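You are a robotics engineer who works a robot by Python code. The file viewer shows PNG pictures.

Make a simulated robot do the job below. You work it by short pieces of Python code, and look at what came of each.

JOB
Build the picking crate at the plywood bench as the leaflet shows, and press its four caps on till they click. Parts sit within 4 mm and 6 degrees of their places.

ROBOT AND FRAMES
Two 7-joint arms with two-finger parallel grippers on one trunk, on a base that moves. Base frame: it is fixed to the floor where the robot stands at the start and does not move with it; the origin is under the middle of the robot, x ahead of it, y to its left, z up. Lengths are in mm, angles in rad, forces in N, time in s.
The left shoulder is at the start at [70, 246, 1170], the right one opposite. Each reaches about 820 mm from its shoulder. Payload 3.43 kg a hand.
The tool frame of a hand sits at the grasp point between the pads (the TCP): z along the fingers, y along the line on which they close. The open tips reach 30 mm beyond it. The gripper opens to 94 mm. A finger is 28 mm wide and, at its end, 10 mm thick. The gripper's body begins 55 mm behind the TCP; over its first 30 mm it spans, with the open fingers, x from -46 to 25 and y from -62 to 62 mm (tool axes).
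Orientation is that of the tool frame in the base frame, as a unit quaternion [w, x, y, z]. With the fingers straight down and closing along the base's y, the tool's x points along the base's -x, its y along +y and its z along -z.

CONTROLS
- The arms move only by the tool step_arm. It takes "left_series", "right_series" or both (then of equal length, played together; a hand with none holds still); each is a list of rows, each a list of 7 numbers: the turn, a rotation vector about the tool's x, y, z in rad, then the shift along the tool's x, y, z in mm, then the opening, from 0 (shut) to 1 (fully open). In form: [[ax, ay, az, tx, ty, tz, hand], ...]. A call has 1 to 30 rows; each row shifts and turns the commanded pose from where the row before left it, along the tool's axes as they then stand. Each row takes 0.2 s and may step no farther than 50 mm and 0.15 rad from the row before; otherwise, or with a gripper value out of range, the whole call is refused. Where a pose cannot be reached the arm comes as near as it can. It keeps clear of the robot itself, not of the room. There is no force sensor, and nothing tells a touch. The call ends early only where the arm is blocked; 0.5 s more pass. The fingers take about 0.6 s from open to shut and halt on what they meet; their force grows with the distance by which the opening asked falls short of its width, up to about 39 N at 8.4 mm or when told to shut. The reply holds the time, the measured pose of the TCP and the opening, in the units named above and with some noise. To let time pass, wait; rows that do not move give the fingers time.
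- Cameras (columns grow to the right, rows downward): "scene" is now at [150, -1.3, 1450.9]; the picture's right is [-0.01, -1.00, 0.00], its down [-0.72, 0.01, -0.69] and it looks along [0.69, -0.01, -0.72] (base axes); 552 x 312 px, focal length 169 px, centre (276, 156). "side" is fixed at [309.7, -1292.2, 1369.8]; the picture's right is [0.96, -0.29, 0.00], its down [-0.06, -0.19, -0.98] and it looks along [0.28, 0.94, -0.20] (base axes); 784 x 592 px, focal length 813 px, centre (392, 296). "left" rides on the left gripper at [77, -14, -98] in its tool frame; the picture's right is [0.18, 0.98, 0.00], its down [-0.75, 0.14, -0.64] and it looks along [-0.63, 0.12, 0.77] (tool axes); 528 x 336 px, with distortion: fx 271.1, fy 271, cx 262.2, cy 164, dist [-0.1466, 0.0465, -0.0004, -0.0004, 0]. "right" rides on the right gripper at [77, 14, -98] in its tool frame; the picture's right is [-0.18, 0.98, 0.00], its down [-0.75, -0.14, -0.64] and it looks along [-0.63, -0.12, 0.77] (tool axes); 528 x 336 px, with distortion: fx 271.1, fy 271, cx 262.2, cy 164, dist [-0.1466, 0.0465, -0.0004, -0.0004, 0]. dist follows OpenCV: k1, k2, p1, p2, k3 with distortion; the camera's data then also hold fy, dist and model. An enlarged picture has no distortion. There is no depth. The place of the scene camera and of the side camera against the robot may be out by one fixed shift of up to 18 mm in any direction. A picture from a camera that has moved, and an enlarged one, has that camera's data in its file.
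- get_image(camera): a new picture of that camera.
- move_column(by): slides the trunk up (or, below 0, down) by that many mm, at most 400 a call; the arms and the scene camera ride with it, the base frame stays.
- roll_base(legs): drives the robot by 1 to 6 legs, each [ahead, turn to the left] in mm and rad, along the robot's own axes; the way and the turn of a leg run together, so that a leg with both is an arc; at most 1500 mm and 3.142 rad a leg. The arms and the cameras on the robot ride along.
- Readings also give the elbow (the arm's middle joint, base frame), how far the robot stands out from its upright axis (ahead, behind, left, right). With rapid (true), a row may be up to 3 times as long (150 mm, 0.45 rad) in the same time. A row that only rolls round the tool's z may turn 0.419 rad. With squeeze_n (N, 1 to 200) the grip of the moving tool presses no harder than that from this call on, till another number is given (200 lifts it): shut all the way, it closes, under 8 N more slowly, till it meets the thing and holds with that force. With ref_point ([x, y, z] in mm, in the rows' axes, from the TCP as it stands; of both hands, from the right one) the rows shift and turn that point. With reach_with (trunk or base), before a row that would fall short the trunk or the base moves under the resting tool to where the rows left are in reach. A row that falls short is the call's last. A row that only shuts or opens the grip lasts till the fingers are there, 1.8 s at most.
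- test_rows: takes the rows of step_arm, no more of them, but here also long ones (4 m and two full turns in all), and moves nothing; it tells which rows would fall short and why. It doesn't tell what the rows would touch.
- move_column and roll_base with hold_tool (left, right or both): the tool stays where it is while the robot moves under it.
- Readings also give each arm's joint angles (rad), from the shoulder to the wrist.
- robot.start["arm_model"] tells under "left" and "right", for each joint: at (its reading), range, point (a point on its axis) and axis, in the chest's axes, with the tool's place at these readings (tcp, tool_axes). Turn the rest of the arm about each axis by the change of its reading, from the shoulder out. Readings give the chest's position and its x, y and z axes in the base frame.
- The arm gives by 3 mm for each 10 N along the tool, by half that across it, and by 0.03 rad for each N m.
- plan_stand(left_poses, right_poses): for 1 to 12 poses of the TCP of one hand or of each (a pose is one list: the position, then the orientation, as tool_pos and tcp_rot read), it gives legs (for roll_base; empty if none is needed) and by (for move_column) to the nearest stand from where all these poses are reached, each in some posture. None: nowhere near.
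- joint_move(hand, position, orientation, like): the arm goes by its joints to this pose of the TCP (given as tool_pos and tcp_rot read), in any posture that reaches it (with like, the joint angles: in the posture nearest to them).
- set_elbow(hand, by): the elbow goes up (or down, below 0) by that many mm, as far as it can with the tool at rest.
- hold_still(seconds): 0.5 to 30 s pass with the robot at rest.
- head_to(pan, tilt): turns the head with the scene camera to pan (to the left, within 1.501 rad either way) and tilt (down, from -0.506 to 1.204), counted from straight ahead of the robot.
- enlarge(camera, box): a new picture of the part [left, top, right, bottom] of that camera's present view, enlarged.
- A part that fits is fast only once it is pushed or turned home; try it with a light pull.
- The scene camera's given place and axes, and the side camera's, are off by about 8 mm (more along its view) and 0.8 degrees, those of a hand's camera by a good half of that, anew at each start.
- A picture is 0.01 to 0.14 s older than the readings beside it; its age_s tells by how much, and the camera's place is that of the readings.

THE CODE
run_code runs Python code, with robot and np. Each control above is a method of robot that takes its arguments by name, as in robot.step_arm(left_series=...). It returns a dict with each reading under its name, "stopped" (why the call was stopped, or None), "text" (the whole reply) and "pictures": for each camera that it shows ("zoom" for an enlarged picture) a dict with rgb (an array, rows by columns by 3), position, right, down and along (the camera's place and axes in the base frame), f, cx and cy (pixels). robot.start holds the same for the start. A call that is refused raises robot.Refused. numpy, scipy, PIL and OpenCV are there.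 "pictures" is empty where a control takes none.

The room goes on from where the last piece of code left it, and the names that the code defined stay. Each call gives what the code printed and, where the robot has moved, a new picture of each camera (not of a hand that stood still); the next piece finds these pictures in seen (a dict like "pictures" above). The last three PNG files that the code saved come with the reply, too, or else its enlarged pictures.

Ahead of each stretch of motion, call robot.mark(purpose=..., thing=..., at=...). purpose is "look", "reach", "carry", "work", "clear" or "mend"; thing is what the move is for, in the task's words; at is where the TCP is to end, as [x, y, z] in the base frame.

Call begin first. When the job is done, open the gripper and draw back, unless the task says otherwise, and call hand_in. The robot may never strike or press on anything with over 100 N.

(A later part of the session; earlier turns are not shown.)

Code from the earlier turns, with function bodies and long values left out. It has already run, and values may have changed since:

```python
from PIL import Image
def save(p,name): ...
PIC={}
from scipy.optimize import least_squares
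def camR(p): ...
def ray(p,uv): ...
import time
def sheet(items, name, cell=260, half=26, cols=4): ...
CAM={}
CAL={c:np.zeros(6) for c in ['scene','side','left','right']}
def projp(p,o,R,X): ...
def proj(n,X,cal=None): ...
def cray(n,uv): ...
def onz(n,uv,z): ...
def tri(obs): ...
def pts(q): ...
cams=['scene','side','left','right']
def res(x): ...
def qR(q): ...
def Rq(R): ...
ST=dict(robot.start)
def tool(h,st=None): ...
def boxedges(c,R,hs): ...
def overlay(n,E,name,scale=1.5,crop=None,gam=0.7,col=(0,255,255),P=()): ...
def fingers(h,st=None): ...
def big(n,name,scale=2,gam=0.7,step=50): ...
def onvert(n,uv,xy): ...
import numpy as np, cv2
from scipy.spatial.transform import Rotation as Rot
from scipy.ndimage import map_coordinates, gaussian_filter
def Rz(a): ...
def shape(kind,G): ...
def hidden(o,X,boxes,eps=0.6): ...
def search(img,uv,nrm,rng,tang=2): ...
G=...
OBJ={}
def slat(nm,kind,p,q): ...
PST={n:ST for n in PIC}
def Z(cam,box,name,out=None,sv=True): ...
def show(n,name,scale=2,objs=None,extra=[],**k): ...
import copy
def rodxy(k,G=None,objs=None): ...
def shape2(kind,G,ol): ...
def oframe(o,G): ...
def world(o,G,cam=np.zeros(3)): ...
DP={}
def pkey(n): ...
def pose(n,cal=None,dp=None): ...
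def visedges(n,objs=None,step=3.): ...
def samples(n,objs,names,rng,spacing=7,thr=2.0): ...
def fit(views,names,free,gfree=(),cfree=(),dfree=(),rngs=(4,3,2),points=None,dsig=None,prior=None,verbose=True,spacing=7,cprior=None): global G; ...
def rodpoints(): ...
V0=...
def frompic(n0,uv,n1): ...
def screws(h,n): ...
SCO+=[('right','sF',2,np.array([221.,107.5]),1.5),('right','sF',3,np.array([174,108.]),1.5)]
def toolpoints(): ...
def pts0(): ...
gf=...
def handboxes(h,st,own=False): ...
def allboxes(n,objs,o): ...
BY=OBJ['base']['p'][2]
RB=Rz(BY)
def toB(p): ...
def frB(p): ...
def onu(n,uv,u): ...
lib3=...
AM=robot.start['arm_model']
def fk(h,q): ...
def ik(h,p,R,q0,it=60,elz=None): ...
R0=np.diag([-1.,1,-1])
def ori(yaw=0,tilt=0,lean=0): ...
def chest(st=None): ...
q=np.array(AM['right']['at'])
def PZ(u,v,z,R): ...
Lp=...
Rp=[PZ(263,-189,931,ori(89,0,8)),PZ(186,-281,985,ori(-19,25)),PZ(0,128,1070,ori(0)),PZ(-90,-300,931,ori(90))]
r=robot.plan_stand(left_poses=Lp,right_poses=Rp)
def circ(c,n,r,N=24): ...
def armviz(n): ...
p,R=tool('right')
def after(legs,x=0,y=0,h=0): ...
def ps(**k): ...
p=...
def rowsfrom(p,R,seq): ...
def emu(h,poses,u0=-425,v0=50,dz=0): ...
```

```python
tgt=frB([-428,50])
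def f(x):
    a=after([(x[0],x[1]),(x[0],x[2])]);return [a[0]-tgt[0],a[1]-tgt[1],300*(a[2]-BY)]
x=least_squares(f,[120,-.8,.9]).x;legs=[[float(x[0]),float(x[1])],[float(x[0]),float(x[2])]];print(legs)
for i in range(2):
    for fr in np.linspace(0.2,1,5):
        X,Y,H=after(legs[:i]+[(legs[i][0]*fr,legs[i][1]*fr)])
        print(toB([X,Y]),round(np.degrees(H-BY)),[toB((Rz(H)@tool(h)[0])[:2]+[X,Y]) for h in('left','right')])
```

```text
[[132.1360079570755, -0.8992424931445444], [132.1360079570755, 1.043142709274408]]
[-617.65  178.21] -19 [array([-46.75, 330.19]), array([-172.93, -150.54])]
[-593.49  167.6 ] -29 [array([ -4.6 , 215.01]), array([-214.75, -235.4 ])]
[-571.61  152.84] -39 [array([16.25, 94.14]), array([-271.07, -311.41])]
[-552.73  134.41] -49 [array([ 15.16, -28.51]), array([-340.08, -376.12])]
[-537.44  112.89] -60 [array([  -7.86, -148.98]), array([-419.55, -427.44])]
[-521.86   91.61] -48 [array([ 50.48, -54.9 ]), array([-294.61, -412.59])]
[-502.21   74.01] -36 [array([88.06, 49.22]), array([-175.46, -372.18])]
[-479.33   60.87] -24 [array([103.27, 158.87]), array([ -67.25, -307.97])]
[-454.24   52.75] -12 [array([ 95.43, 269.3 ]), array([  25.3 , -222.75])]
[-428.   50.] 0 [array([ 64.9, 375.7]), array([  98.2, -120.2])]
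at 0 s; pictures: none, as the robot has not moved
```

```python
def upd(r):
    global ST
    ST={k:v for k,v in r.items() if k!='pictures'}
    if r.get('stopped'): print('STOPPED',r['stopped'])
    return r
def L3_(p): return [float(round(x,1)) for x in p]
robot.mark(purpose='reach',thing='the plywood bench',at=L3_(frB([65,376,1203])))
r=upd(robot.roll_base(legs=legs));print(r['text'])
c,Rc=chest();print(toB(c),np.degrees(np.arctan2(Rc[1,0],Rc[0,0])-BY))
for h in('left','right'): print(toB(tool(h)[0]))
```

```text
t: 5.5
left_tool_pos: [664.7, 301.7, 1203.9]
left_tcp_rot: [0.001, -0.082, 0.997, 0.0]
left_gripper_width: 93.8
left_joint angles: [2.892, -0.026, -0.241, 1.573, 0.559, -1.59, 0.223]
left_elbow: [360.3, 170.7, 1443.5]
right_tool_pos: [781.3, -181.6, 1142.6]
right_tcp_rot: [0.001, -0.082, 0.997, 0.0]
right_gripper_width: 93.7
right_joint angles: [2.71, 0.093, 0.3, 1.534, 0.197, -1.449, 0.731]
right_elbow: [492.2, -326.1, 1421.1]
trunk travel left (down, up): [-750.0, 90.0]
robot x, y, heading: [235.5, -92.9, 0.166]
stands out: [586.0, 272.0, 386.0, 326.0]
chest position: [233.0, -100.7, 1169.5]
chest axes: [[0.9865, 0.164, 0.0005], [-0.164, 0.9865, 0.0003], [-0.0004, -0.0004, 1.0]]
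head pan, tilt: [-0.014, 0.81]
[-427.18   51.26 1169.5 ] 1.193899653056998
[  57.77  387.59 1203.9 ]
[ 103.86 -107.44 1142.6 ]
at 6 s; pictures: scene, right, left, side
```

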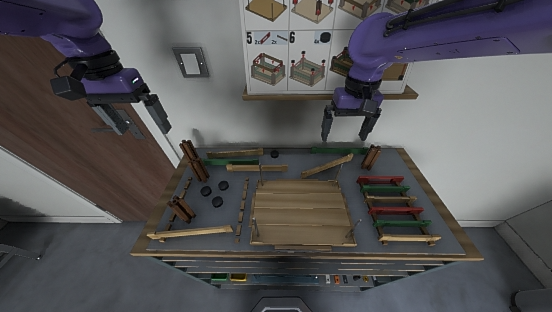

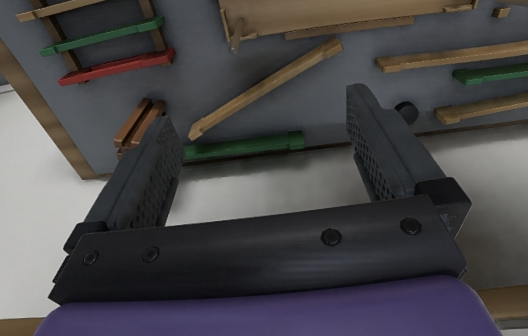

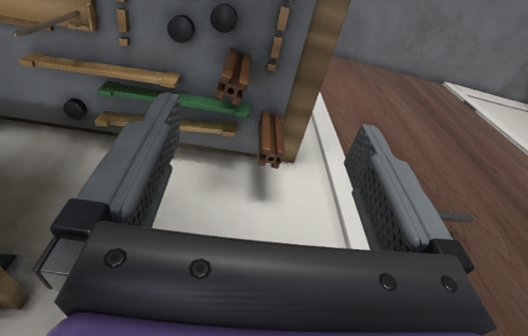

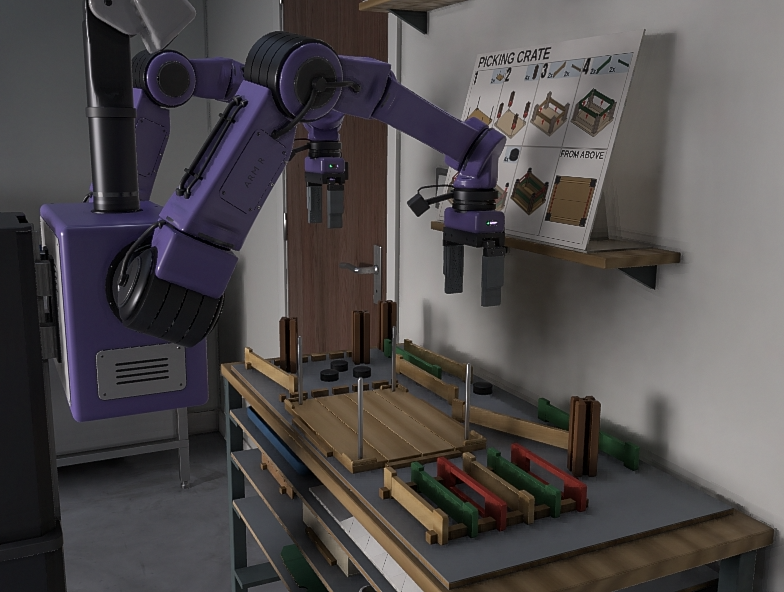

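```python
V1=[]
for i,b in enumerate([[140,190,250,252],[170,130,275,189],[235,160,365,252],[295,135,400,194],[345,170,455,250],[195,165,290,220]]): Z('scene',b,'s1_%d'%i,sv=False);V1.append('s1_%d'%i)
for i,b in enumerate([[5,0,185,115],[165,0,355,160],[350,0,528,140],[100,80,250,175]]): Z('right',b,'r1_%d'%i,sv=False);V1.append('r1_%d'%i)
for i,b in enumerate([[0,0,190,140],[150,0,310,110],[180,80,320,175]]): Z('left',b,'l1_%d'%i,sv=False);V1.append('l1_%d'%i)
Z('side',[425,200,556,315],'sdF1',sv=False);Z('side',[270,140,401,239],'sdF2',sv=False)
Z('scene',[305,90,397,142],'sF1',sv=False);Z('scene',[75,88,185,142],'sG1',sv=False)
for h in('left','right'):
    n=[v for v in V1 if CAM[v]==h][0];p,R=tool(h);c,Rc=chest();t,Rt,_,_=fk(h,ST[h+'_joint angles'])
    print(h,(PIC[n]['position']-p)@R,(Rc@t+c-p),1e3*Rot.from_matrix(R.T@Rc@Rt).as_rotvec(), (camR(PIC[n]).T@R).round(4).tolist())
    n0='s_'+h;p,R=tool(h,PST[n0]);print((PIC[n0]['position']-p)@R,(camR(PIC[n0]).T@R).round(4).tolist())
print((PIC['s1_0']['position']-c)@Rc,(PIC['s_scene']['position']-chest(PST['s_scene'])[0]))
show('s1_2','a.png');show('r1_1','b.png');show('l1_1','c.png')
```

```text
left [ 77.57 -16.03 -98.05] [ 0.18 -1.58 -0.56] [ 0.87  1.21 -0.6 ] [[0.186, 0.9826, 0.0003], [-0.7541, 0.1429, -0.641], [-0.6299, 0.119, 0.7675]]
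[ 78.4 -15.9 -97.5] [[0.1826, 0.9832, 0.0002], [-0.7544, 0.1403, -0.6413], [-0.6306, 0.1169, 0.7673]]
right [ 78.76  14.68 -99.56] [-0.48 -0.85  1.09] [ 0.34  1.12 -1.19] [[-0.1833, 0.9831, -0.0002], [-0.7533, -0.1406, -0.6425], [-0.6316, -0.1176, 0.7663]]
[ 77.5   14.   -98.77] [[-0.1845, 0.9828, 0.0028], [-0.7541, -0.1397, -0.6417], [-0.6303, -0.1205, 0.767]]
[149.17  -0.46 281.43] [149.8  -2.2 278.8]
at 6 s; pictures: a.png, b.png, c.png
```

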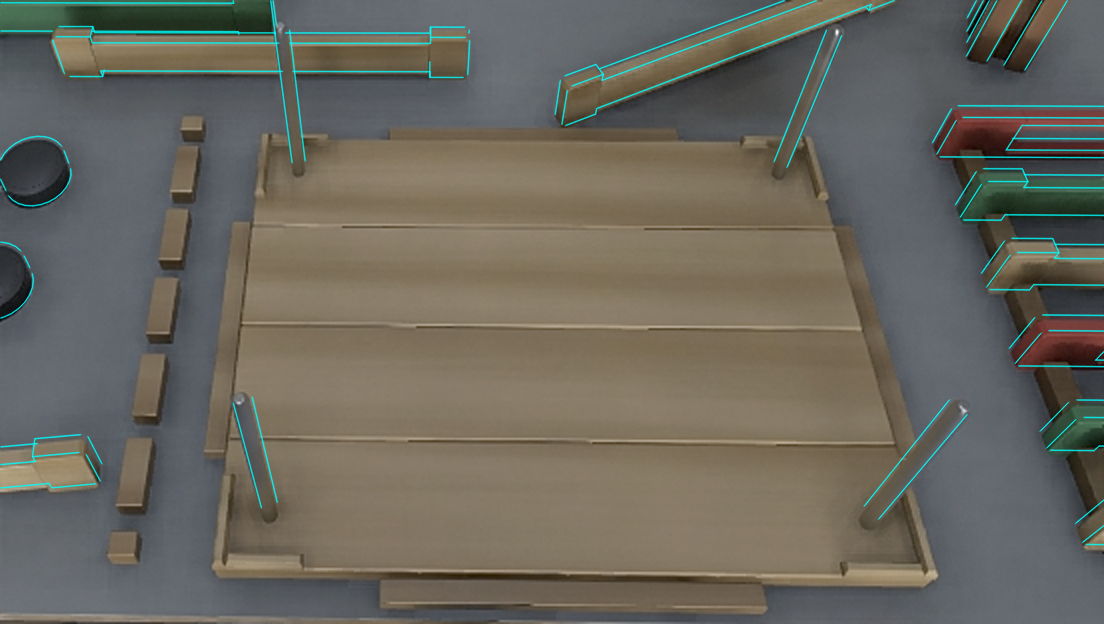

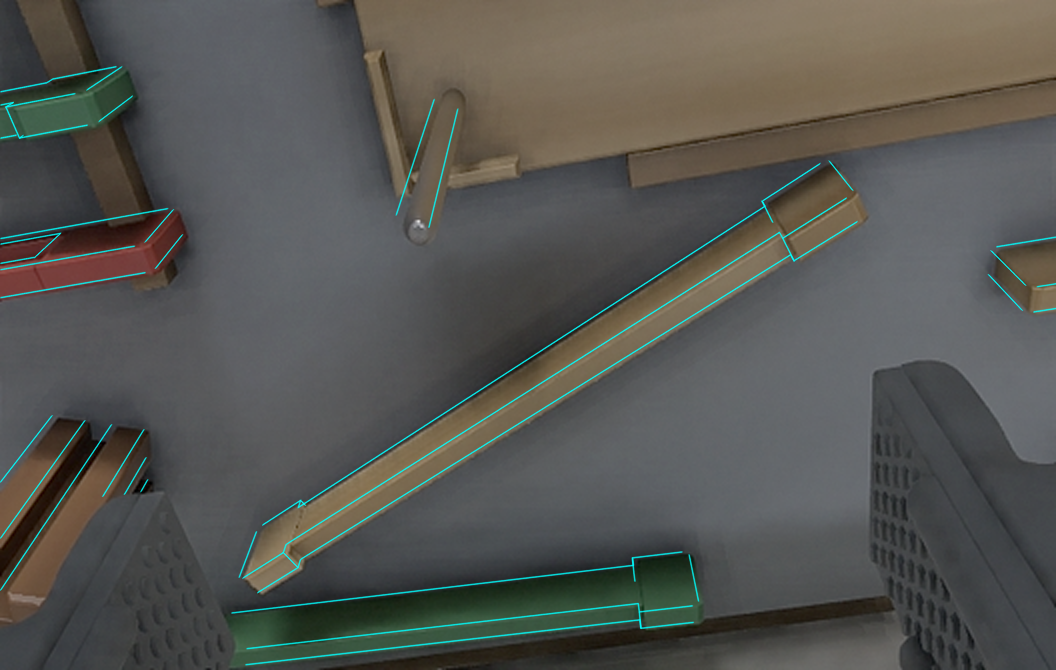

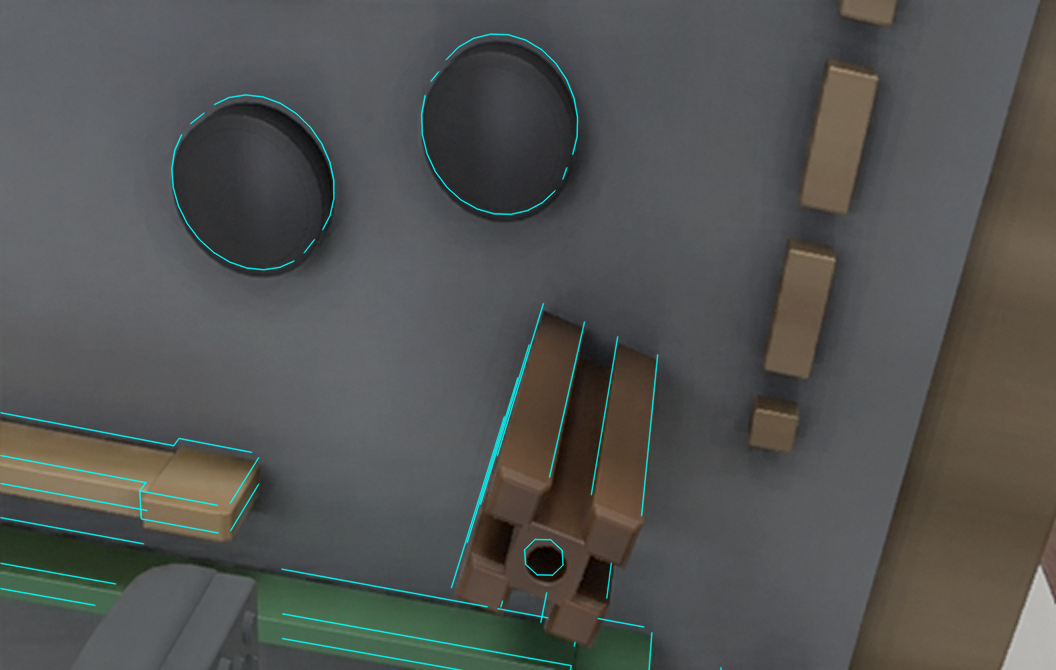

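```python
def mount(h):
    s=1 if h=='left' else -1
    M=np.array([[s*.184,.983,0],[-.754,s*.141,-.6416],[-.6306,s*.1185,.767]]).T;u,_,vt=np.linalg.svd(M)
    return np.array([77.4,-s*14.4,-98.2]),u@vt
MT={h:mount(h) for h in('left','right')}
ZC={c:np.zeros(6) for c in cams}
def toolcam(n):
    o,R=pose(n,ZC);t,M=MT[CAM[n]];Rt=R@M.T;return o-Rt@t,Rt
def picat(h,t): return next(n for n in PIC if CAM[n]==h and PST[n]['t']==t)
def truetool(h,t): return toolcam(picat(h,t))
SL=lambda:np.array([[G['sx'],y,G['sz']] for y in(-G['sy2'],-G['sy1'],G['sy1'],G['sy2'])])
def screws(h,n):
    p,R=truetool(h,PST[n]['t']);return SL()@R.T+p
it=[]
for h,n in(('left','sG1'),('right','sF1')):
    for i,uv in enumerate(proj(n,screws(h,n))): it.append((n,uv,h+str(i),15))
sheet(it,'a.png')
overlay('sdF1',fingers('right'),'b.png',1.5);overlay('sdF2',fingers('left'),'c.png',1.5)
```

```text
at 6 s; pictures: a.png, b.png, c.png
```

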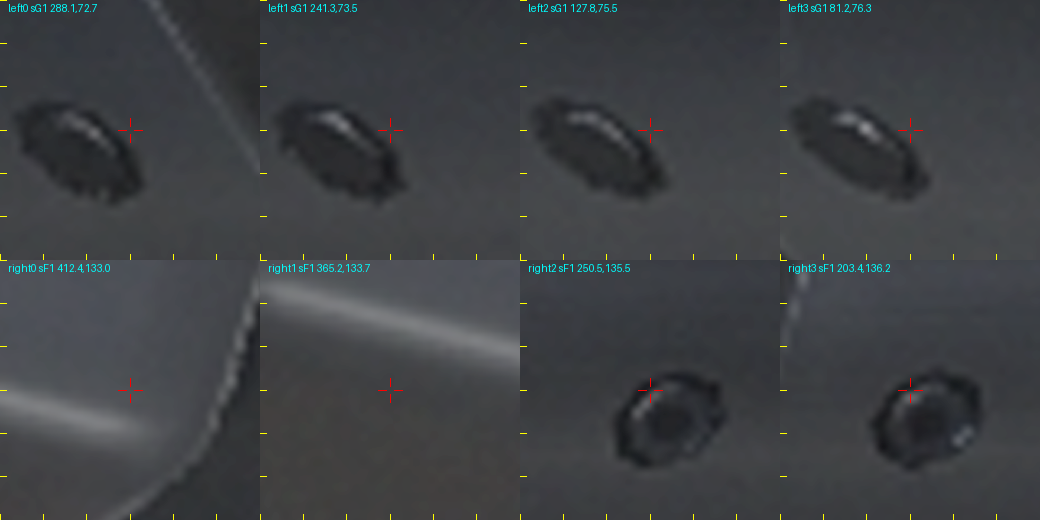

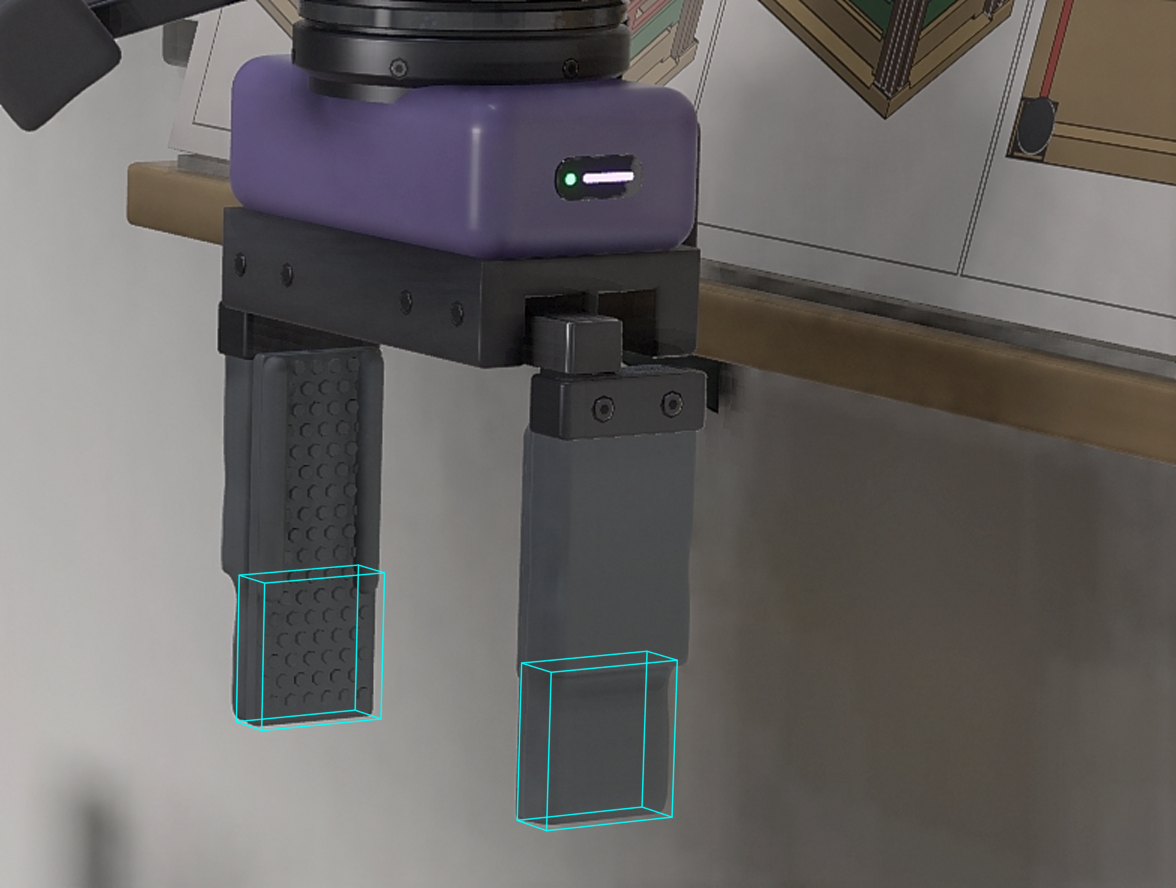

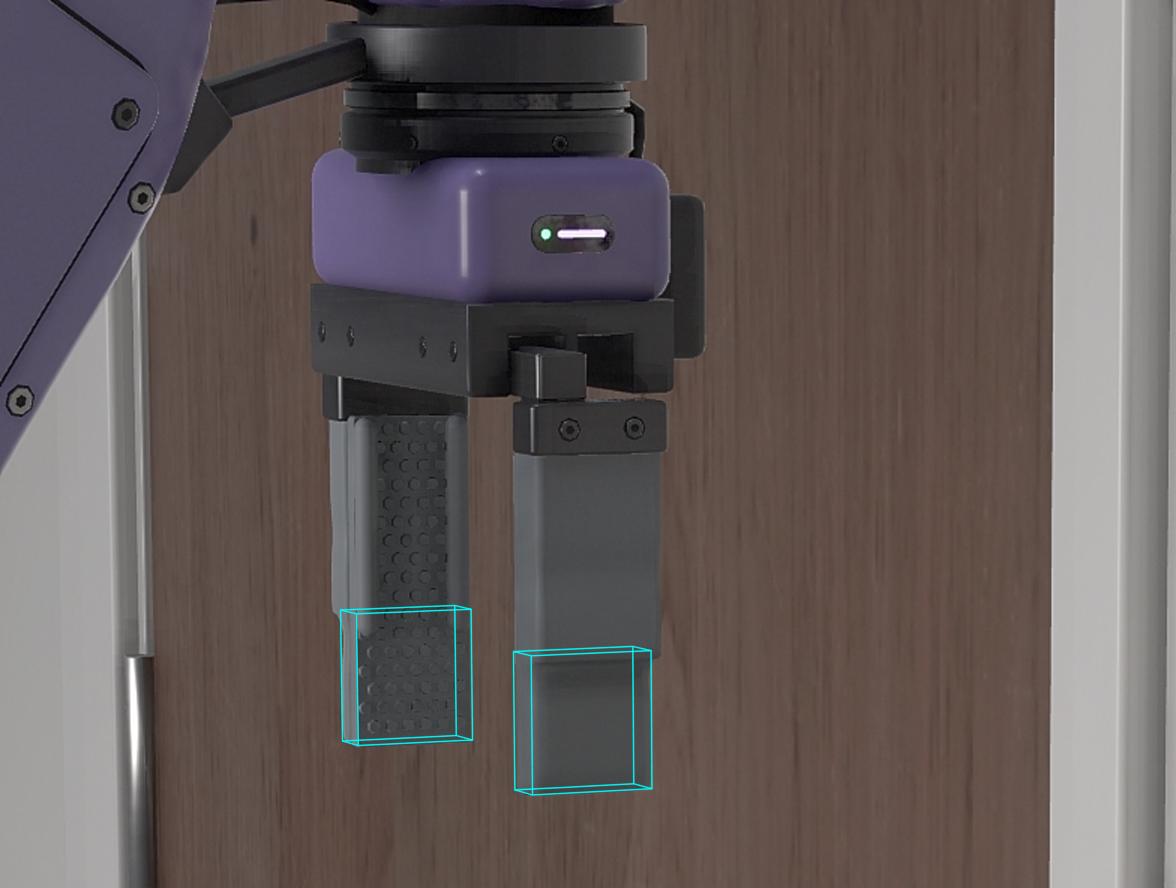

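```python
for i,uv in enumerate([(457,314),(406,301),(287,274),(240,264)]): SCO.append(('right','sdF1',i,np.array(uv)/1.5+.3,1.0))
for i,uv in enumerate([(453,351),(423,347),(350,336),(321,330)]): SCO.append(('left','sdF2',i,np.array(uv)/1.5+.3,1.0))
for i,uv in enumerate([(282.2,75.3),(235.6,76),(121.9,77.6),(75.4,78.5)]): SCO.append(('left','sG1',i,np.array(uv),1.0))
SCO+=[('right','sF1',2,np.array([252.8,138.9]),1.),('right','sF1',3,np.array([205.5,139.5]),1.)]
T1=ST['t']
def toolpoints(times=None):
    r=[];tt={(h,t):truetool(h,t) for h in('left','right') for t in(0.0,T1)}
    for h,n,i,uv,sg in SCO:
        p,R=tt[h,PST[n]['t']];r+=list((proj(n,R@SL()[i]+p)[0]-uv)/sg)
    for h,n,u,v in(('right','sdF',520,530),('left','sdF',219.7,167.7),('right','sdF1',592.5/1.5,820/1.5),('left','sdF2',583/1.5,789/1.5)):
        p,R=tt[h,PST[n]['t']];r+=[(proj(n,p+R@[0,-52,15])[0,0]-u)/1.0,(proj(n,p+R@[0,-56,30])[0,1]-v)/1.0]
    for (h,t),(p,R) in tt.items():
        p1,R1=tool(h,PST[picat(h,t)]);r+=list((p-p1)/0.7)+list(1e3*Rot.from_matrix(R1.T@R).as_rotvec()/1.5)
    return np.array(r)
def pts0(): return np.r_[0.5*rodpoints(),3*toolpoints()]
dk=[(c,t) for c in('left','right','scene') for t in(0.0,T1)]
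sol=fit([(n,OBJ) for n in V1],list(OBJ),[],dfree=[k for k in dk if k[1]>0],rngs=(8,5,3),dsig=[1.5,1.5,1.5,3,3,3],spacing=12)
print(DP)
t0=time.time()
sol=fit([(n,OBJ) for n in V0+V1],list(OBJ),list(OBJ.values()),gfree=gf,cfree=cams,dfree=dk,rngs=(2.5,2),points=pts0,spacing=16,dsig=[.7,.7,.7,1.5,1.5,1.5])
print(time.time()-t0)
for k,o in OBJ.items(): print(k,o['p'][:2],np.degrees(o['p'][2]).round(1))
print({k:round(float(v),2) for k,v in G.items()});print(CAL);print(DP);print(toolpoints())
```

```text
rng 8 n 3138 rms 0.87
rng 5 n 3217 rms 0.609
rng 3 n 3075 rms 0.48
{('left', 5.5): array([-0.65, -0.86,  0.34,  1.92,  0.03,  2.76]), ('right', 5.5): array([-1.58, -0.  , -0.32,  1.15, -0.61, -0.45]), ('scene', 5.5): array([ 0.29, -1.57,  1.1 , -0.09,  0.05, -0.36])}
rng 2.5 n 7295 rms 0.449
rng 2 n 6949 rms 0.412
115.3085687160492
L1 [535.68 221.21] 104.1
L2 [803.87  86.82] 98.4
G1 [817.42 206.06] 98.3
L3 [868.29 198.28] 103.4
L4 [ 857.62 -186.7 ] 122.8
G2 [ 951.12 -238.2 ] 97.2
S1 [ 617.84 -399.58] 98.3
g1 [ 657.51 -393.76] 98.4
h1 [ 697.09 -387.95] 98.3
S2 [ 736.67 -382.21] 98.3
g2 [ 776.32 -376.39] 98.4
h2 [ 815.94 -370.59] 98.3
P1 [580.43 260.3 ] -18.4
P2 [733.48 282.39] -3.8
P3 [814.82 364.25] 5.1
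P4 [ 888.21 -340.05] -10.6
base [663.42 -89.81] 8.3
C1 [679.46 247.23] -0.0
C2 [645.92 189.53] -0.0
C3 [712.1  193.54] -0.0
C4 [899.34  33.82] 0.0
{'Ll': 238.45, 'Ls': 158.25, 'T': 7.74, 'He': 36.18, 'Hb': 25.62, 'Le': 22.19, 'Lh': 36.08, 'bar': 6.86, 'W': 32.0, 'g': 9.3, 'Hp': 108.75, 'core': 16.0, 'hole': 8.33, 'zt': 888.04, 'zb': 900.43, 'zr': 1019.53, 'a': 176.1, 'b': 256.15, 'rd': 6.98, 'cr': 17.86, 'chh': 14.0, 'rim': 22.0, 'sx': 24.3, 'sy1': 21.63, 'sy2': 39.42, 'sz': -64.0}
{'scene': array([-11.31,   8.7 ,  34.38,   1.72, -18.94,   1.9 ]), 'side': array([-1.41,  9.09,  6.65, -0.61,  9.19, -5.87]), 'left': array([-3.67, -4.71,  3.95, -1.87, -2.36,  6.03]), 'right': array([ 1.44,  0.98,  0.27, -0.9 ,  3.17, -3.27])}
{('left', 5.5): array([ 0.88, -0.01, -0.06, -0.07, -0.18,  1.27]), ('right', 5.5): array([-0.34,  0.04,  0.58,  1.66, -0.16,  0.33]), ('scene', 5.5): array([-0.02, -0.47,  0.6 ,  0.35, -0.15, -0.02]), ('left', 0.0): array([ 0.68,  1.23, -0.28, -1.  ,  0.77, -0.72]), ('right', 0.0): array([ 0.5 , -0.41,  1.14, -0.85,  1.2 ,  0.8 ]), ('scene', 0.0): array([-0.  ,  0.48, -0.55, -0.33, -0.08,  0.05])}
[ 0.01  0.05  0.1   0.06  0.1   0.03 -0.26 -0.13 -0.1   0.37  0.06 -0.01  0.14 -0.22 -0.15  0.    0.41  0.2   0.28  0.1   0.15  0.14 -0.84  0.04
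  0.25 -0.08  0.14  0.02  0.26  0.24  0.33 -0.27  0.22 -0.16  0.04 -1.08 -0.06 -0.23 -0.18  0.69 -0.16  0.66 -0.02  0.24 -0.16 -0.35 -0.59 -0.71
  0.04 -0.49  0.26  0.68  0.12 -0.22 -0.07 -0.18  0.06  0.02 -0.05 -0.14 -0.13  0.19 -0.07  0.26 -0.58 -0.31 -0.18  0.18  0.28 -1.06  0.46  1.55
 -0.43 -1.06  0.51  0.13 -0.43  0.3  -0.48 -1.1  -0.24  0.    0.5  -0.55  0.67 -0.19 -0.71  0.87 -0.47  0.15 -1.49 -0.29  1.28 -0.4   0.3  -0.31]
at 6 s; pictures: none, as the robot has not moved
```

```python
lib4=r'''
BC=OBJ['base']['p'][:2].copy();BY=OBJ['base']['p'][2];RB=Rz(BY)
def angles(R):
    a=Rot.from_matrix(R0.T@RB.T@R).as_euler('ZYX');return np.degrees([-a[0],-a[1],a[2]])
def vec(p,R,w): return np.r_[toB(p),angles(R),w]
def unvec(x): return frB(x[:3]),ori(*x[3:6])
def curve(W,blend=0.5):
    """W: list of (state[7], speed limit of the leg ending here, blend mm). dense polyline with rounded corners"""
    X=[np.array(w[0],float) for w in W];S=np.array([1,1,1,4.,4.,4.,0.3])
    ln=[np.linalg.norm((b-a)*S) for a,b in zip(X[:-1],X[1:])];pts=[];vl=[]
    cur=X[0]
    for i in range(1,len(X)):
        if i<len(X)-1:
            bl=W[i][2] if len(W[i])>2 else 1e3
            fa=min(bl/max(ln[i-1],1e-6),1. if i==1 else blend);fb=min(bl/max(ln[i],1e-6),1. if i==len(X)-2 else blend)
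            A=X[i]+(X[i-1]-X[i])*fa;B=X[i]+(X[i+1]-X[i])*fb
        else: A=X[i]
        for t in np.linspace(0,1,60,endpoint=False): pts.append(cur+(A-cur)*t);vl.append(W[i][1])
        if i<len(X)-1:
            for t in np.linspace(0,1,60,endpoint=False): pts.append((1-t)**2*A+2*t*(1-t)*X[i]+t*t*B);vl.append(W[i][1]*(1-t)+W[i+1][1]*t)
            cur=B
    pts.append(X[-1]);vl.append(W[-1][1]);return np.array(pts),np.array(vl)
def timed(W,acc=14.,wmax=0.135):
    P,vl=curve(W);d=np.diff(P,axis=0)
    dp=np.linalg.norm(d[:,:3],axis=1);da=np.radians(np.linalg.norm(d[:,3:6],axis=1))
    ds=np.maximum.reduce([dp,da*46/wmax,np.abs(d[:,6])*0.8]);keep=np.r_[True,ds>1e-7];P=P[keep];vl=vl[keep];ds=ds[ds>1e-7]
    s=np.r_[0,np.cumsum(ds)];n=max(20,int(s[-1]));sg=np.linspace(0,s[-1],n+1);h=sg[1]
    Pg=np.stack([np.interp(sg,s,P[:,k]) for k in range(7)],1);v=np.minimum(np.interp(sg,s,vl),46.)
    k=np.r_[0,np.linalg.norm(np.diff(Pg[:,:3],2,axis=0),axis=1)/h/h,0];k=gaussian_filter(k,3);v=np.minimum(v,np.sqrt(1.3*acc/np.maximum(k,1e-6)))
    v[0]=v[-1]=min(1.,v.min())
    for i in range(n): v[i+1]=min(v[i+1],np.sqrt(v[i]**2+2*acc*h))
    for i in range(n,0,-1): v[i-1]=min(v[i-1],np.sqrt(v[i]**2+2*acc*h))
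    t=np.r_[0,np.cumsum(2*h/(v[1:]+v[:-1]))];N=int(np.ceil(t[-1]));tt=np.arange(1,N+1)*t[-1]/N
    return np.stack([np.interp(tt,t,Pg[:,k]) for k in range(7)],1)
def grid(c,hs,st=5.):
    ax=[np.linspace(-a,a,max(2,int(np.ceil(2*a/st))+1)) for a in hs];X=np.stack(np.meshgrid(*ax),-1).reshape(-1,3)
    return X[(np.abs(np.abs(X)-hs)<1e-6).any(1)]+c
def handpts(h,w):
    Pn={}
    Pn['tip']=(np.vstack([grid([0,s*(w/2+5),15],[14,5,15],4) for s in(-1,1)]),0)
    Pn['finger']=(np.vstack([grid([0,s*(w/2+8),-22],[15,8,22]) for s in(-1,1)]+[grid([0,s*(w/2+10),-55],[16,10,11]) for s in(-1,1)]),0)
    Pn['body']=(np.vstack([grid([0,0,-80],[25,50,25],6),grid([-35,0,-80],[11,30,20],6)]),0)
    Pn['cam']=(np.array([[85.5,14 if h=='right' else -14,-111]]),19.5)
    Pn['boom']=(np.array([[x,(10 if h=='right' else -10),-118-(70-x)*.2] for x in(40,50,60,70)]),9)
    Pn['flange']=(np.array([[0,0,-125],[0,0,-145],[0,0,-165]]),38)
    Pn['wrist']=(np.array([[0,0,-190.]]),49)
    return Pn
def statics():
    B={}
    def add(k,lo,hi): lo=np.array(lo,float);hi=np.array(hi,float);B.setdefault(k,[]).append((frB((lo+hi)/2),RB,(hi-lo)/2))
    add('shelf',[180,-310,1185],[320,171,1200]);add('leaflet',[188,-262,1200],[320,150,1520]);add('wall',[311,-900,0],[400,900,2500])
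    add('mat',[-135,-500,800],[311,500,G['zt']]);add('switch',[295,250,1150],[311,420,1330])
    for v in BRV:
        for i in range(6): add('bracket',[215+i*16,v-5,1185-8.5*(i+1)],[311,v+5,1185])
    for v in(-362,-238): add('rackpeg',[-106,v-5,880],[126,v+5,899])
    for v in(195,405): add('rackpeg',[-106,v-5,880],[126,v+5,899])
    return B
def sdf(X,c,R,hs):
    q=np.abs((X-c)@R)-hs;return np.linalg.norm(np.maximum(q,0),axis=1)+np.minimum(q.max(1),0)
def obstacles(skip=()):
    B=statics()
    for k,o in OBJ.items():
        if k in skip: continue
        if o['kind']=='cap': t,R=oframe(o,G);B[k]=[(t+[0,0,7.5],R@Rz(a),np.array([17.9,7.4,7.5])) for a in np.arange(4)*np.pi/4]
        elif o['kind']=='base': bb=world(o,G)[1];B['rods']=[(c,R,np.array([3.5,3.5,h[2]])) for c,R,h in bb[:4]];B['board']=[bb[4]]
        else: B[k]=[(c,R,np.array(h)) for c,R,h in world(o,G)[1]]
    return B
def check(h,X,held=None,skip=(),lim=15,arm=True,first=None):
    """least clearances along the states X. held: (kind,t,R) in the tool's frame"""
    B=obstacles(skip);out={};X=np.vstack([CMD[h] if first is None else first,X])
    X=np.vstack([np.linspace(a,b,3,endpoint=False) for a,b in zip(X[:-1],X[1:])]+[X[-1:]])
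    if held:
        bs=[([0,0,7],[16,16,7])] if held[0]=='cap' else shape(held[0],G)[1]
        HP=np.vstack([grid(c,np.array(hh),3.5) for c,hh in bs])@held[2].T+held[1]
    q=np.array(ST[h+'_joint angles']);c,Rc=chest();qs=[]
    for i,x in enumerate(X):
        p,R=unvec(x);Pn={k:(P@R.T+p,r) for k,(P,r) in handpts(h,x[6]).items()}
        if held: Pn['held']=(HP@R.T+p,0)
        if arm:
            q,e1,e2,J=ik(h,(p-c)@Rc,Rc.T@R,q);J=J@Rc.T+c;qs.append(np.r_[q,e1])
            Pn['forearm']=(np.linspace(J[4],J[5],8),39);Pn['elbow']=(np.linspace(J[3],J[4],3),60)
        for a,(P,r) in Pn.items():
            m=P.mean(0);rad=np.linalg.norm(P-m,axis=1).max()+r
            for k,L in B.items():
                for bx in L:
                    if sdf(m[None],*bx)[0]-rad>lim: continue
                    d=sdf(P,*bx).min()-r
                    if d<lim and d<out.get((a,k),(1e9,))[0]: out[a,k]=(d,i/3)
    txt=', '.join('%s-%s %.1f@%.1f'%(a,k,d,i) for (a,k),(d,i) in sorted(out.items(),key=lambda z:z[1][0]))
    if arm: qs=np.array(qs);txt+=' | ik err %.1f q_end %s'%(qs[:,7].max(),qs[-1,:7].round(2))
    return txt
def rows(h,X):
    p,R=unvec(CMD[h]);return rowsfrom(p,R,[unvec(x)+(float(np.clip(x[6]/94.,0,1)),) for x in X])
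def plan(h,W,held=None,skip=(),test=True,acc=14.,lim=15):
    X=timed([(CMD[h],46)]+list(W),acc=acc);print(h,len(X),'rows:',check(h,X,held,skip,lim))
    if test and len(X)<=30: print('  ',robot.test_rows(**{h+'_series':rows(h,X)})['text'])
    return X
LOG=[]
def go(purpose,thing,main=None,**k):
    hs=[h for h in('left','right') if h in k];N=max(len(k[h]) for h in hs);a={};XX={}
    for h in hs:
        X=np.array(k.pop(h));X=np.vstack([X]+[X[-1:]]*(N-len(X)));a[h+'_series']=rows(h,X);XX[h]=X
    robot.mark(purpose=purpose,thing=thing,at=L3_(frB(XX[main or hs[0]][-1,:3])))
    r=upd(robot.step_arm(**a,**k))
    for h in hs:
        CMD[h]=XX[h][-1].copy();m=vec(*tool(h),ST[h+'_gripper_width']);LOG.append((h,ST['t'],CMD[h].copy(),m))
        print(h,'t',ST['t'],'cmd',CMD[h],'read-cmd',(m-CMD[h])[:6],'w',m[6],'q',ST[h+'_joint angles'],'elbow',toB(ST[h+'_elbow']).round(0),'chest z',ST['chest position'][2])
    if r.get('stopped') or 'short' in r['text'] or 'block' in r['text']: print(r['text'])
    return r
def ob(k): o=OBJ[k];return np.r_[toB(o['p'][:2]),np.degrees(o['p'][2]-BY)]
'''
open('lib4.py','w').write(lib4);exec(lib4)
for uv in[(989,609),(368,458)]: print('bracket',onu('sdW',np.array(uv)/1.5,312))
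BRV=[onu('sdW',np.array(uv)/1.5,312)[1] for uv in[(989,609),(368,458)]]
print('switch',onu('s_scene',(189,35),305),onu('s_scene',(217,59),305))
print('pegs',[toB(onz('s1_2',np.array(uv)/2,898)) for uv in[(124,542),(192,124),(970,155)]],[toB(onz('sD',np.array(uv)/2,898)) for uv in[(417,535),(782,487)]],toB(onz('sE',(139,242),898)))
CMD={h:vec(*truetool(h,T1),94) for h in('left','right')};print(CMD)
for k in OBJ: print(k,ob(k))
u,v,yw=ob('P4')
Xg=np.array([u,v,977,yw,25,0,58]);p,R=unvec(Xg);Xa=Xg.copy();Xa[:3]+=[0,0,75]
X=plan('right',[([150,-255,1120,yw*.8,22,0,66],46),(Xa,40)])
print(check('right',np.array([Xg]),first=Xa))
```

```text
bracket [ 312.   -266.46 1140.19]
bracket [ 312.    113.16 1139.92]
switch [ 305.    376.35 1283.46] [ 305.    298.45 1199.9 ]
pegs [array([-99.1 , 189.86, 898.  ]), array([120.95, 190.63, 898.  ]), array([ 102.82, -234.99,  898.  ])] [array([ -97.94, -235.46,  898.  ]), array([ -97.73, -366.63,  898.  ])] [-98.33 408.47 898.  ]
{'left': array([  57.57,  386.48, 1203.73,    1.12,    0.07,    0.01,   94.  ]), 'right': array([ 102.27, -107.96, 1143.49,    1.1 ,    0.09,   -0.02,   94.  ])}
L1 [-81.31 326.26  95.76]
L2 [164.56 154.41  90.06]
G1 [195.26 270.42  90.  ]
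L3 [244.47 255.35  95.09]
L4 [ 178.1  -124.02  114.48]
G2 [ 263.15 -188.52   88.84]
S1 [ -90.   -299.89   90.01]
g1 [ -49.9  -299.88   90.03]
h1 [  -9.9  -299.87   90.01]
S2 [  30.09 -299.93   89.98]
g2 [  70.17 -299.91   90.02]
h2 [ 110.21 -299.92   90.01]
P1 [-31.37 358.45 -26.75]
P2 [123.27 358.11 -12.16]
P3 [215.62 427.32  -3.2 ]
P4 [ 186.14 -280.18  -18.9 ]
base [0. 0. 0.]
C1 [ 64.73 331.15  -8.33]
C2 [ 23.18 278.93  -8.33]
C3 [ 89.24 273.3   -8.33]
C4 [251.34  88.13  -8.33]
right 9 rows: body-shelf -2.5@6.7, flange-shelf 10.1@9.0, body-leaflet 10.3@6.3 | ik err 0.0 q_end [ 2.59  0.16 -0.06  1.64 -0.21 -0.62  0.63]
   every row is in reach
flange-shelf 10.1@0.0, tip-P4 13.0@0.7, finger-P4 13.0@1.0 | ik err 0.0 q_end [ 2.43  0.14 -0.08  1.65 -0.28 -0.42  0.62]
at 6 s; pictures: scene, side
```

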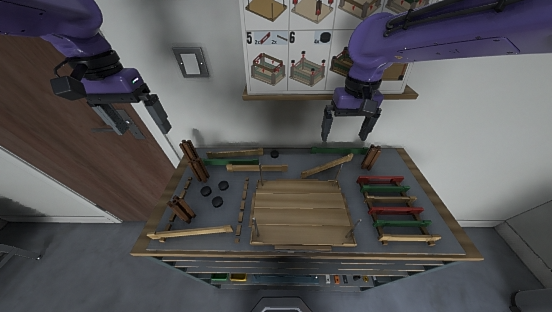

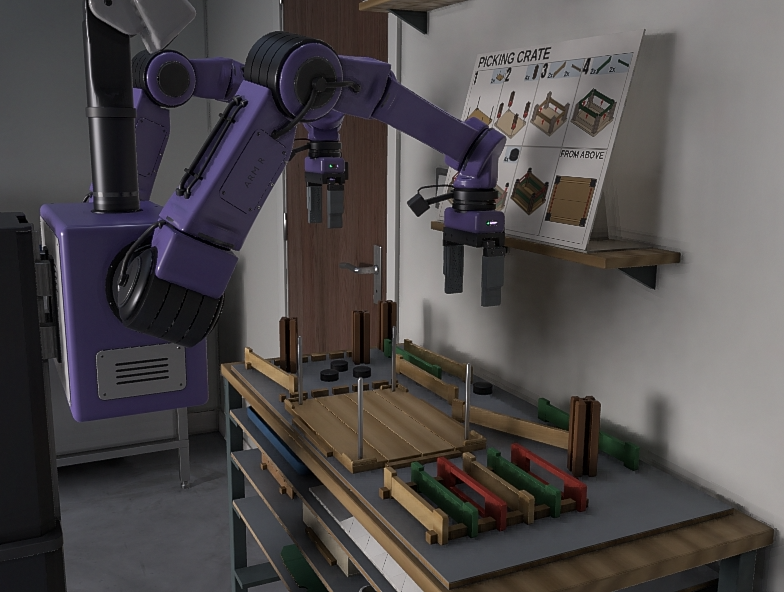

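```python
lib4=lib4.replace("(-362,-238)","(-366,-235)").replace("(195,405)","(190,408.5)").replace("[295,250,1150],[311,420,1330]","[295,285,1185],[311,390,1300]")
open('lib4.py','w').write(lib4);exec(lib4)
def back(x,d):
    x=np.array(x,float);x[:3]-=d*(RB.T@unvec(x)[1][:,2]);return x
Xg=np.array([u,v,977,yw,25,0,58]);Xa=back(Xg,65)
X=timed([(CMD['right'],46),(back(Xg,150)+[-10,0,0,2,0,0,8],46),(Xa,40)])
print(len(X),check('right',X,lim=30),check('right',np.array([Xg]),first=Xa,lim=30));print(X)
```

```text
9 tip-P4 16.6@9.0, body-shelf 27.6@6.7 | ik err 0.0 q_end [ 2.63  0.13 -0.08  1.77 -0.25 -0.52  0.64] tip-P4 13.0@1.0, finger-P4 13.0@1.0, wrist-shelf 29.5@1.0 | ik err 0.0 q_end [ 2.43  0.14 -0.08  1.65 -0.28 -0.42  0.63]
[[ 102.8  -113.61 1142.33    0.42    1.02   -0.02   92.95]
 [ 104.43 -129.05 1138.85   -1.41    3.54   -0.02   90.07]
 [ 107.7  -154.37 1132.09   -4.43    7.66   -0.02   85.27]
 [ 113.63 -187.86 1120.36   -8.44   13.03   -0.01   78.7 ]
 [ 122.65 -221.62 1103.26  -12.53   18.31   -0.01   71.66]
 [ 135.28 -249.82 1080.08  -16.02   22.49   -0.     65.08]
 [ 148.05 -264.97 1057.24  -17.99   24.48   -0.     60.74]
 [ 156.82 -270.17 1041.75  -18.72   24.96   -0.     58.64]
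 [ 160.15 -271.28 1035.91  -18.9    25.      0.     58.  ]]
at 6 s; pictures: none, as the robot has not moved
```

```python
r=go('reach','corner post',right=X)
```

```text
right t 8.3 cmd [ 160.15 -271.28 1035.91  -18.9    25.      0.     58.  ] read-cmd [ 0.54  0.95 -0.41  0.37 -0.18  0.11] w 57.9 q [2.628, 0.122, -0.084, 1.768, -0.222, -0.518, 0.618] elbow [-185. -228. 1406.] chest z 1171.3
at 8 s; pictures: scene, right, side
```

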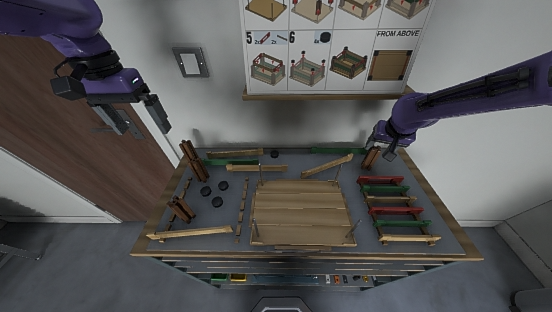

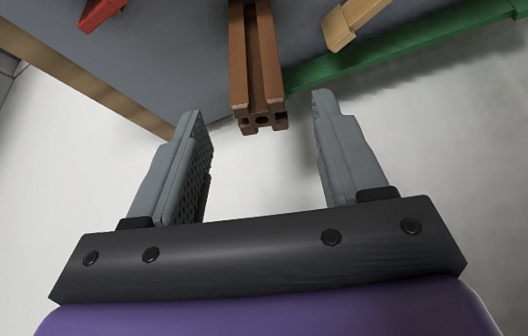

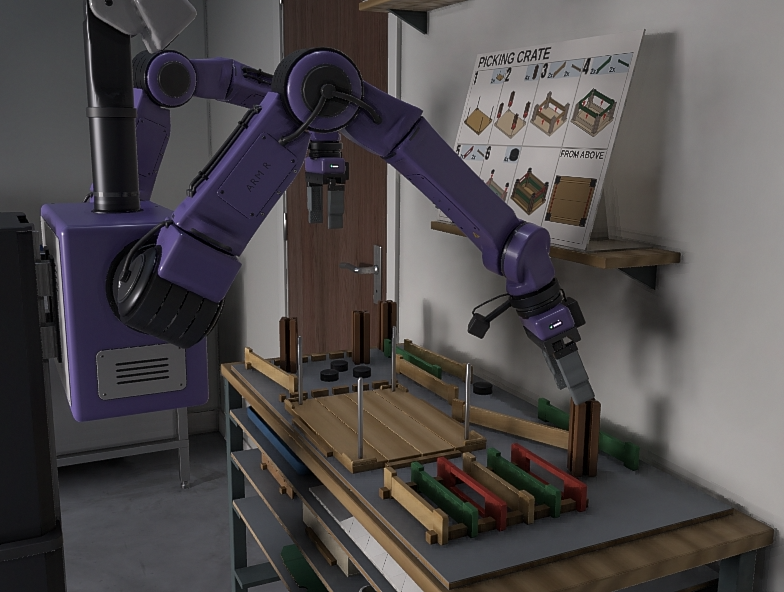

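```python
NZ=[0]
def ZZ(cam,box):
    NZ[0]+=1;n='z%d'%NZ[0];Z(cam,box,n,sv=False);return n
def handviews(h,boxes=None):
    return [ZZ(h,b) for b in (boxes or [[0,0,220,150],[165,0,365,150],[310,0,528,150],[170,100,360,235]])]
def locate(h,names=None,ns=None,rngs=(8,5,3,2),objs=None):
    ns=ns or handviews(h);k=pkey(ns[0]);objs=objs or OBJ
    fit([(n,objs) for n in ns],names or list(objs),[],dfree=[k],rngs=rngs,dsig=[.7,.7,.7,1.5,1.5,1.5],verbose=False,spacing=12)
    x=vec(*toolcam(ns[0]),CMD[h][6]);print(h,'DP',DP[k],'true-cmd',(x-CMD[h])[:6]);return x,ns
def multi(ns,name,objs=None,scale=1.2,extra=[],cols=2):
    I=[overlay(n,visedges(n,objs)+list(extra),None,scale) for n in ns];H=max(i.shape[0] for i in I);W=max(i.shape[1] for i in I)
    S=np.zeros((H*((len(I)+cols-1)//cols),W*min(cols,len(I)),3),np.uint8)
    for j,i in enumerate(I): S[(j//cols)*H:(j//cols)*H+i.shape[0],(j%cols)*W:(j%cols)*W+i.shape[1]]=i
    Image.fromarray(S).save(name)
x,ns=locate('right');multi(ns,'a.png');KEEP=[(ns,copy.deepcopy(OBJ))]
```

```text
right DP [-0.24 -0.68  0.99  0.33 -0.03 -0.72] true-cmd [ 0.37 -0.05 -0.76  0.26 -0.13  0.19]
at 8 s; pictures: a.png
```

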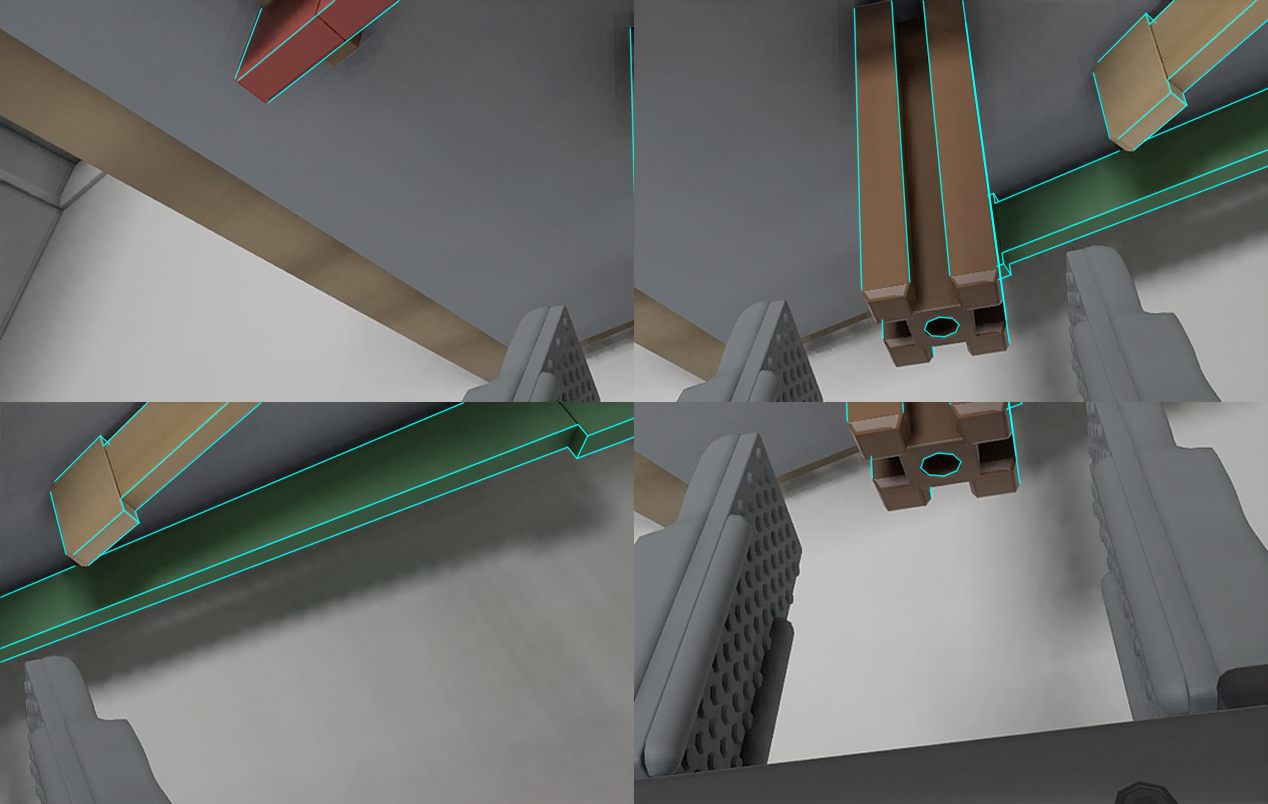

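```python
BIAS={'left':np.zeros(7),'right':x-CMD['right']};BLOG=[('right',CMD['right'].copy(),x.copy())]
def shut(x,w=0): x=np.array(x,float);x[6]=w;return x
X=timed([(CMD['right'],46),(Xg-BIAS['right'],30)],acc=10)
X=np.vstack([X,X[-1:],shut(X[-1])])
r=go('reach','corner post',right=X)
```

```text
right t 10.6 cmd [ 185.77 -280.13  977.76  -19.16   25.13   -0.19    0.  ] read-cmd [-0.51  0.23  0.94 -0.01  0.15  0.12] w 35.5 q [2.436, 0.126, -0.091, 1.656, -0.241, -0.415, 0.599] elbow [-143. -227. 1370.] chest z 1171.3
at 11 s; pictures: scene, right, side
```

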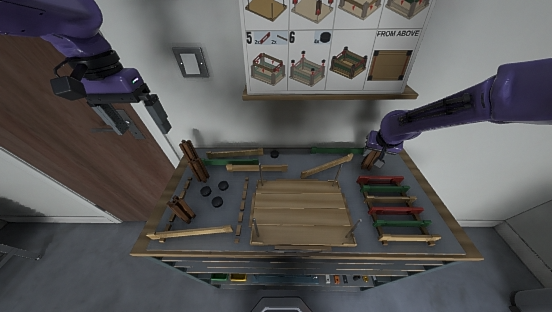

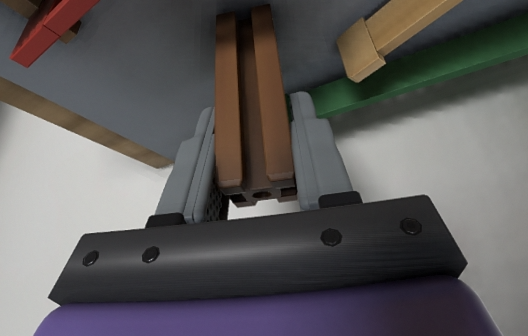

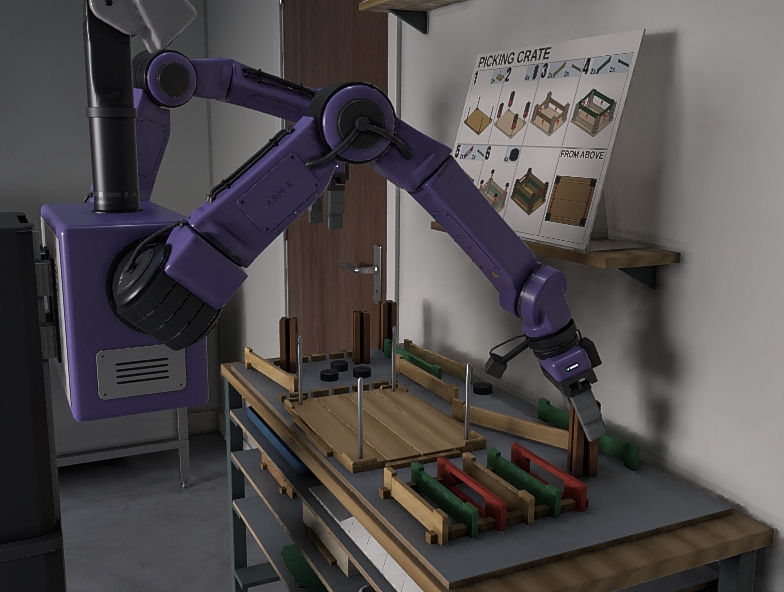

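```python
_hp=handpts;HW={'left':0,'right':0}
def handpts(h,w): return _hp(h,max(w,HW[h]))
def boxaround(cam,X,pad=6):
    p=seen_[cam];PIC['_t']=p;CAM['_t']=cam;PST['_t']=ST;uv=proj('_t',X);del PIC['_t']
    H,W=p['rgb'].shape[:2];lo=np.maximum(uv.min(0)-pad,0);hi=np.minimum(uv.max(0)+pad,[W,H]);c=(lo+hi)/2;hs=np.maximum((hi-lo)/2,[W/12,H/12])
    c=np.clip(c,hs,np.array([W,H])-hs);return [c[0]-hs[0],c[1]-hs[1],c[0]+hs[0],c[1]+hs[1]]
def look(cam,X,pad=6):
    global seen_
    seen_={cam:robot.get_image(camera=cam)['pictures'][cam]};return ZZ(cam,boxaround(cam,X,pad))
def asheld(k,t,R): OBJ[k]=dict(kind=OBJ[k]['kind'],T=(np.array(t,float),np.array(R)),p=np.zeros(6),sig=np.array([2,2,2,.02,.02,.02]))
def inhand(k,n):
    p,R=toolcam(n);t,Ro=oframe(OBJ[k],G);return (OBJ[k]['kind'],(t-p)@R,R.T@Ro)
def partB(k):
    t,R=oframe(OBJ[k],G);return toB(t),np.degrees(Rot.from_matrix(RB.T@R).as_euler('ZYX'))
HW['right']=35.5
asheld('P4',*oframe(OBJ['P4'],G))
ns=handviews('right');nsd=look('side',world(OBJ['P4'],G)[0].reshape(-1,3),10)
fit([(n,OBJ) for n in ns+[nsd]],list(OBJ),[OBJ['P4']],dfree=[pkey(ns[0])],rngs=(8,5,3,2),dsig=[.7,.7,.7,1.5,1.5,1.5],spacing=12)
HELD={'right':inhand('P4',ns[0])};print(partB('P4'),HELD,DP[pkey(ns[0])])
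x=vec(*toolcam(ns[0]),0);print((x-CMD['right']));BLOG.append(('right',CMD['right'].copy(),x.copy()))
multi([ns[1],ns[3]],'a.png');show(nsd,'b.png',1.3)
```

```text
rng 8 n 900 rms 0.676
rng 5 n 895 rms 0.607
rng 3 n 830 rms 0.523
rng 2 n 741 rms 0.435
(array([ 186.19, -280.17,  887.98]), array([-18.9 ,   0.01,  -0.1 ])) {'right': ('post', array([37.99, -0.1 , 81.45]), array([[-0.9 ,  0.  , -0.43],
       [ 0.  ,  1.  ,  0.  ],
       [ 0.43, -0.  , -0.9 ]]))} [-0.46 -0.04  0.37 -0.14 -0.24  0.29]
[ 0.12  0.21  0.1  -0.    0.11  0.22  0.  ]
at 11 s; pictures: a.png, b.png
```

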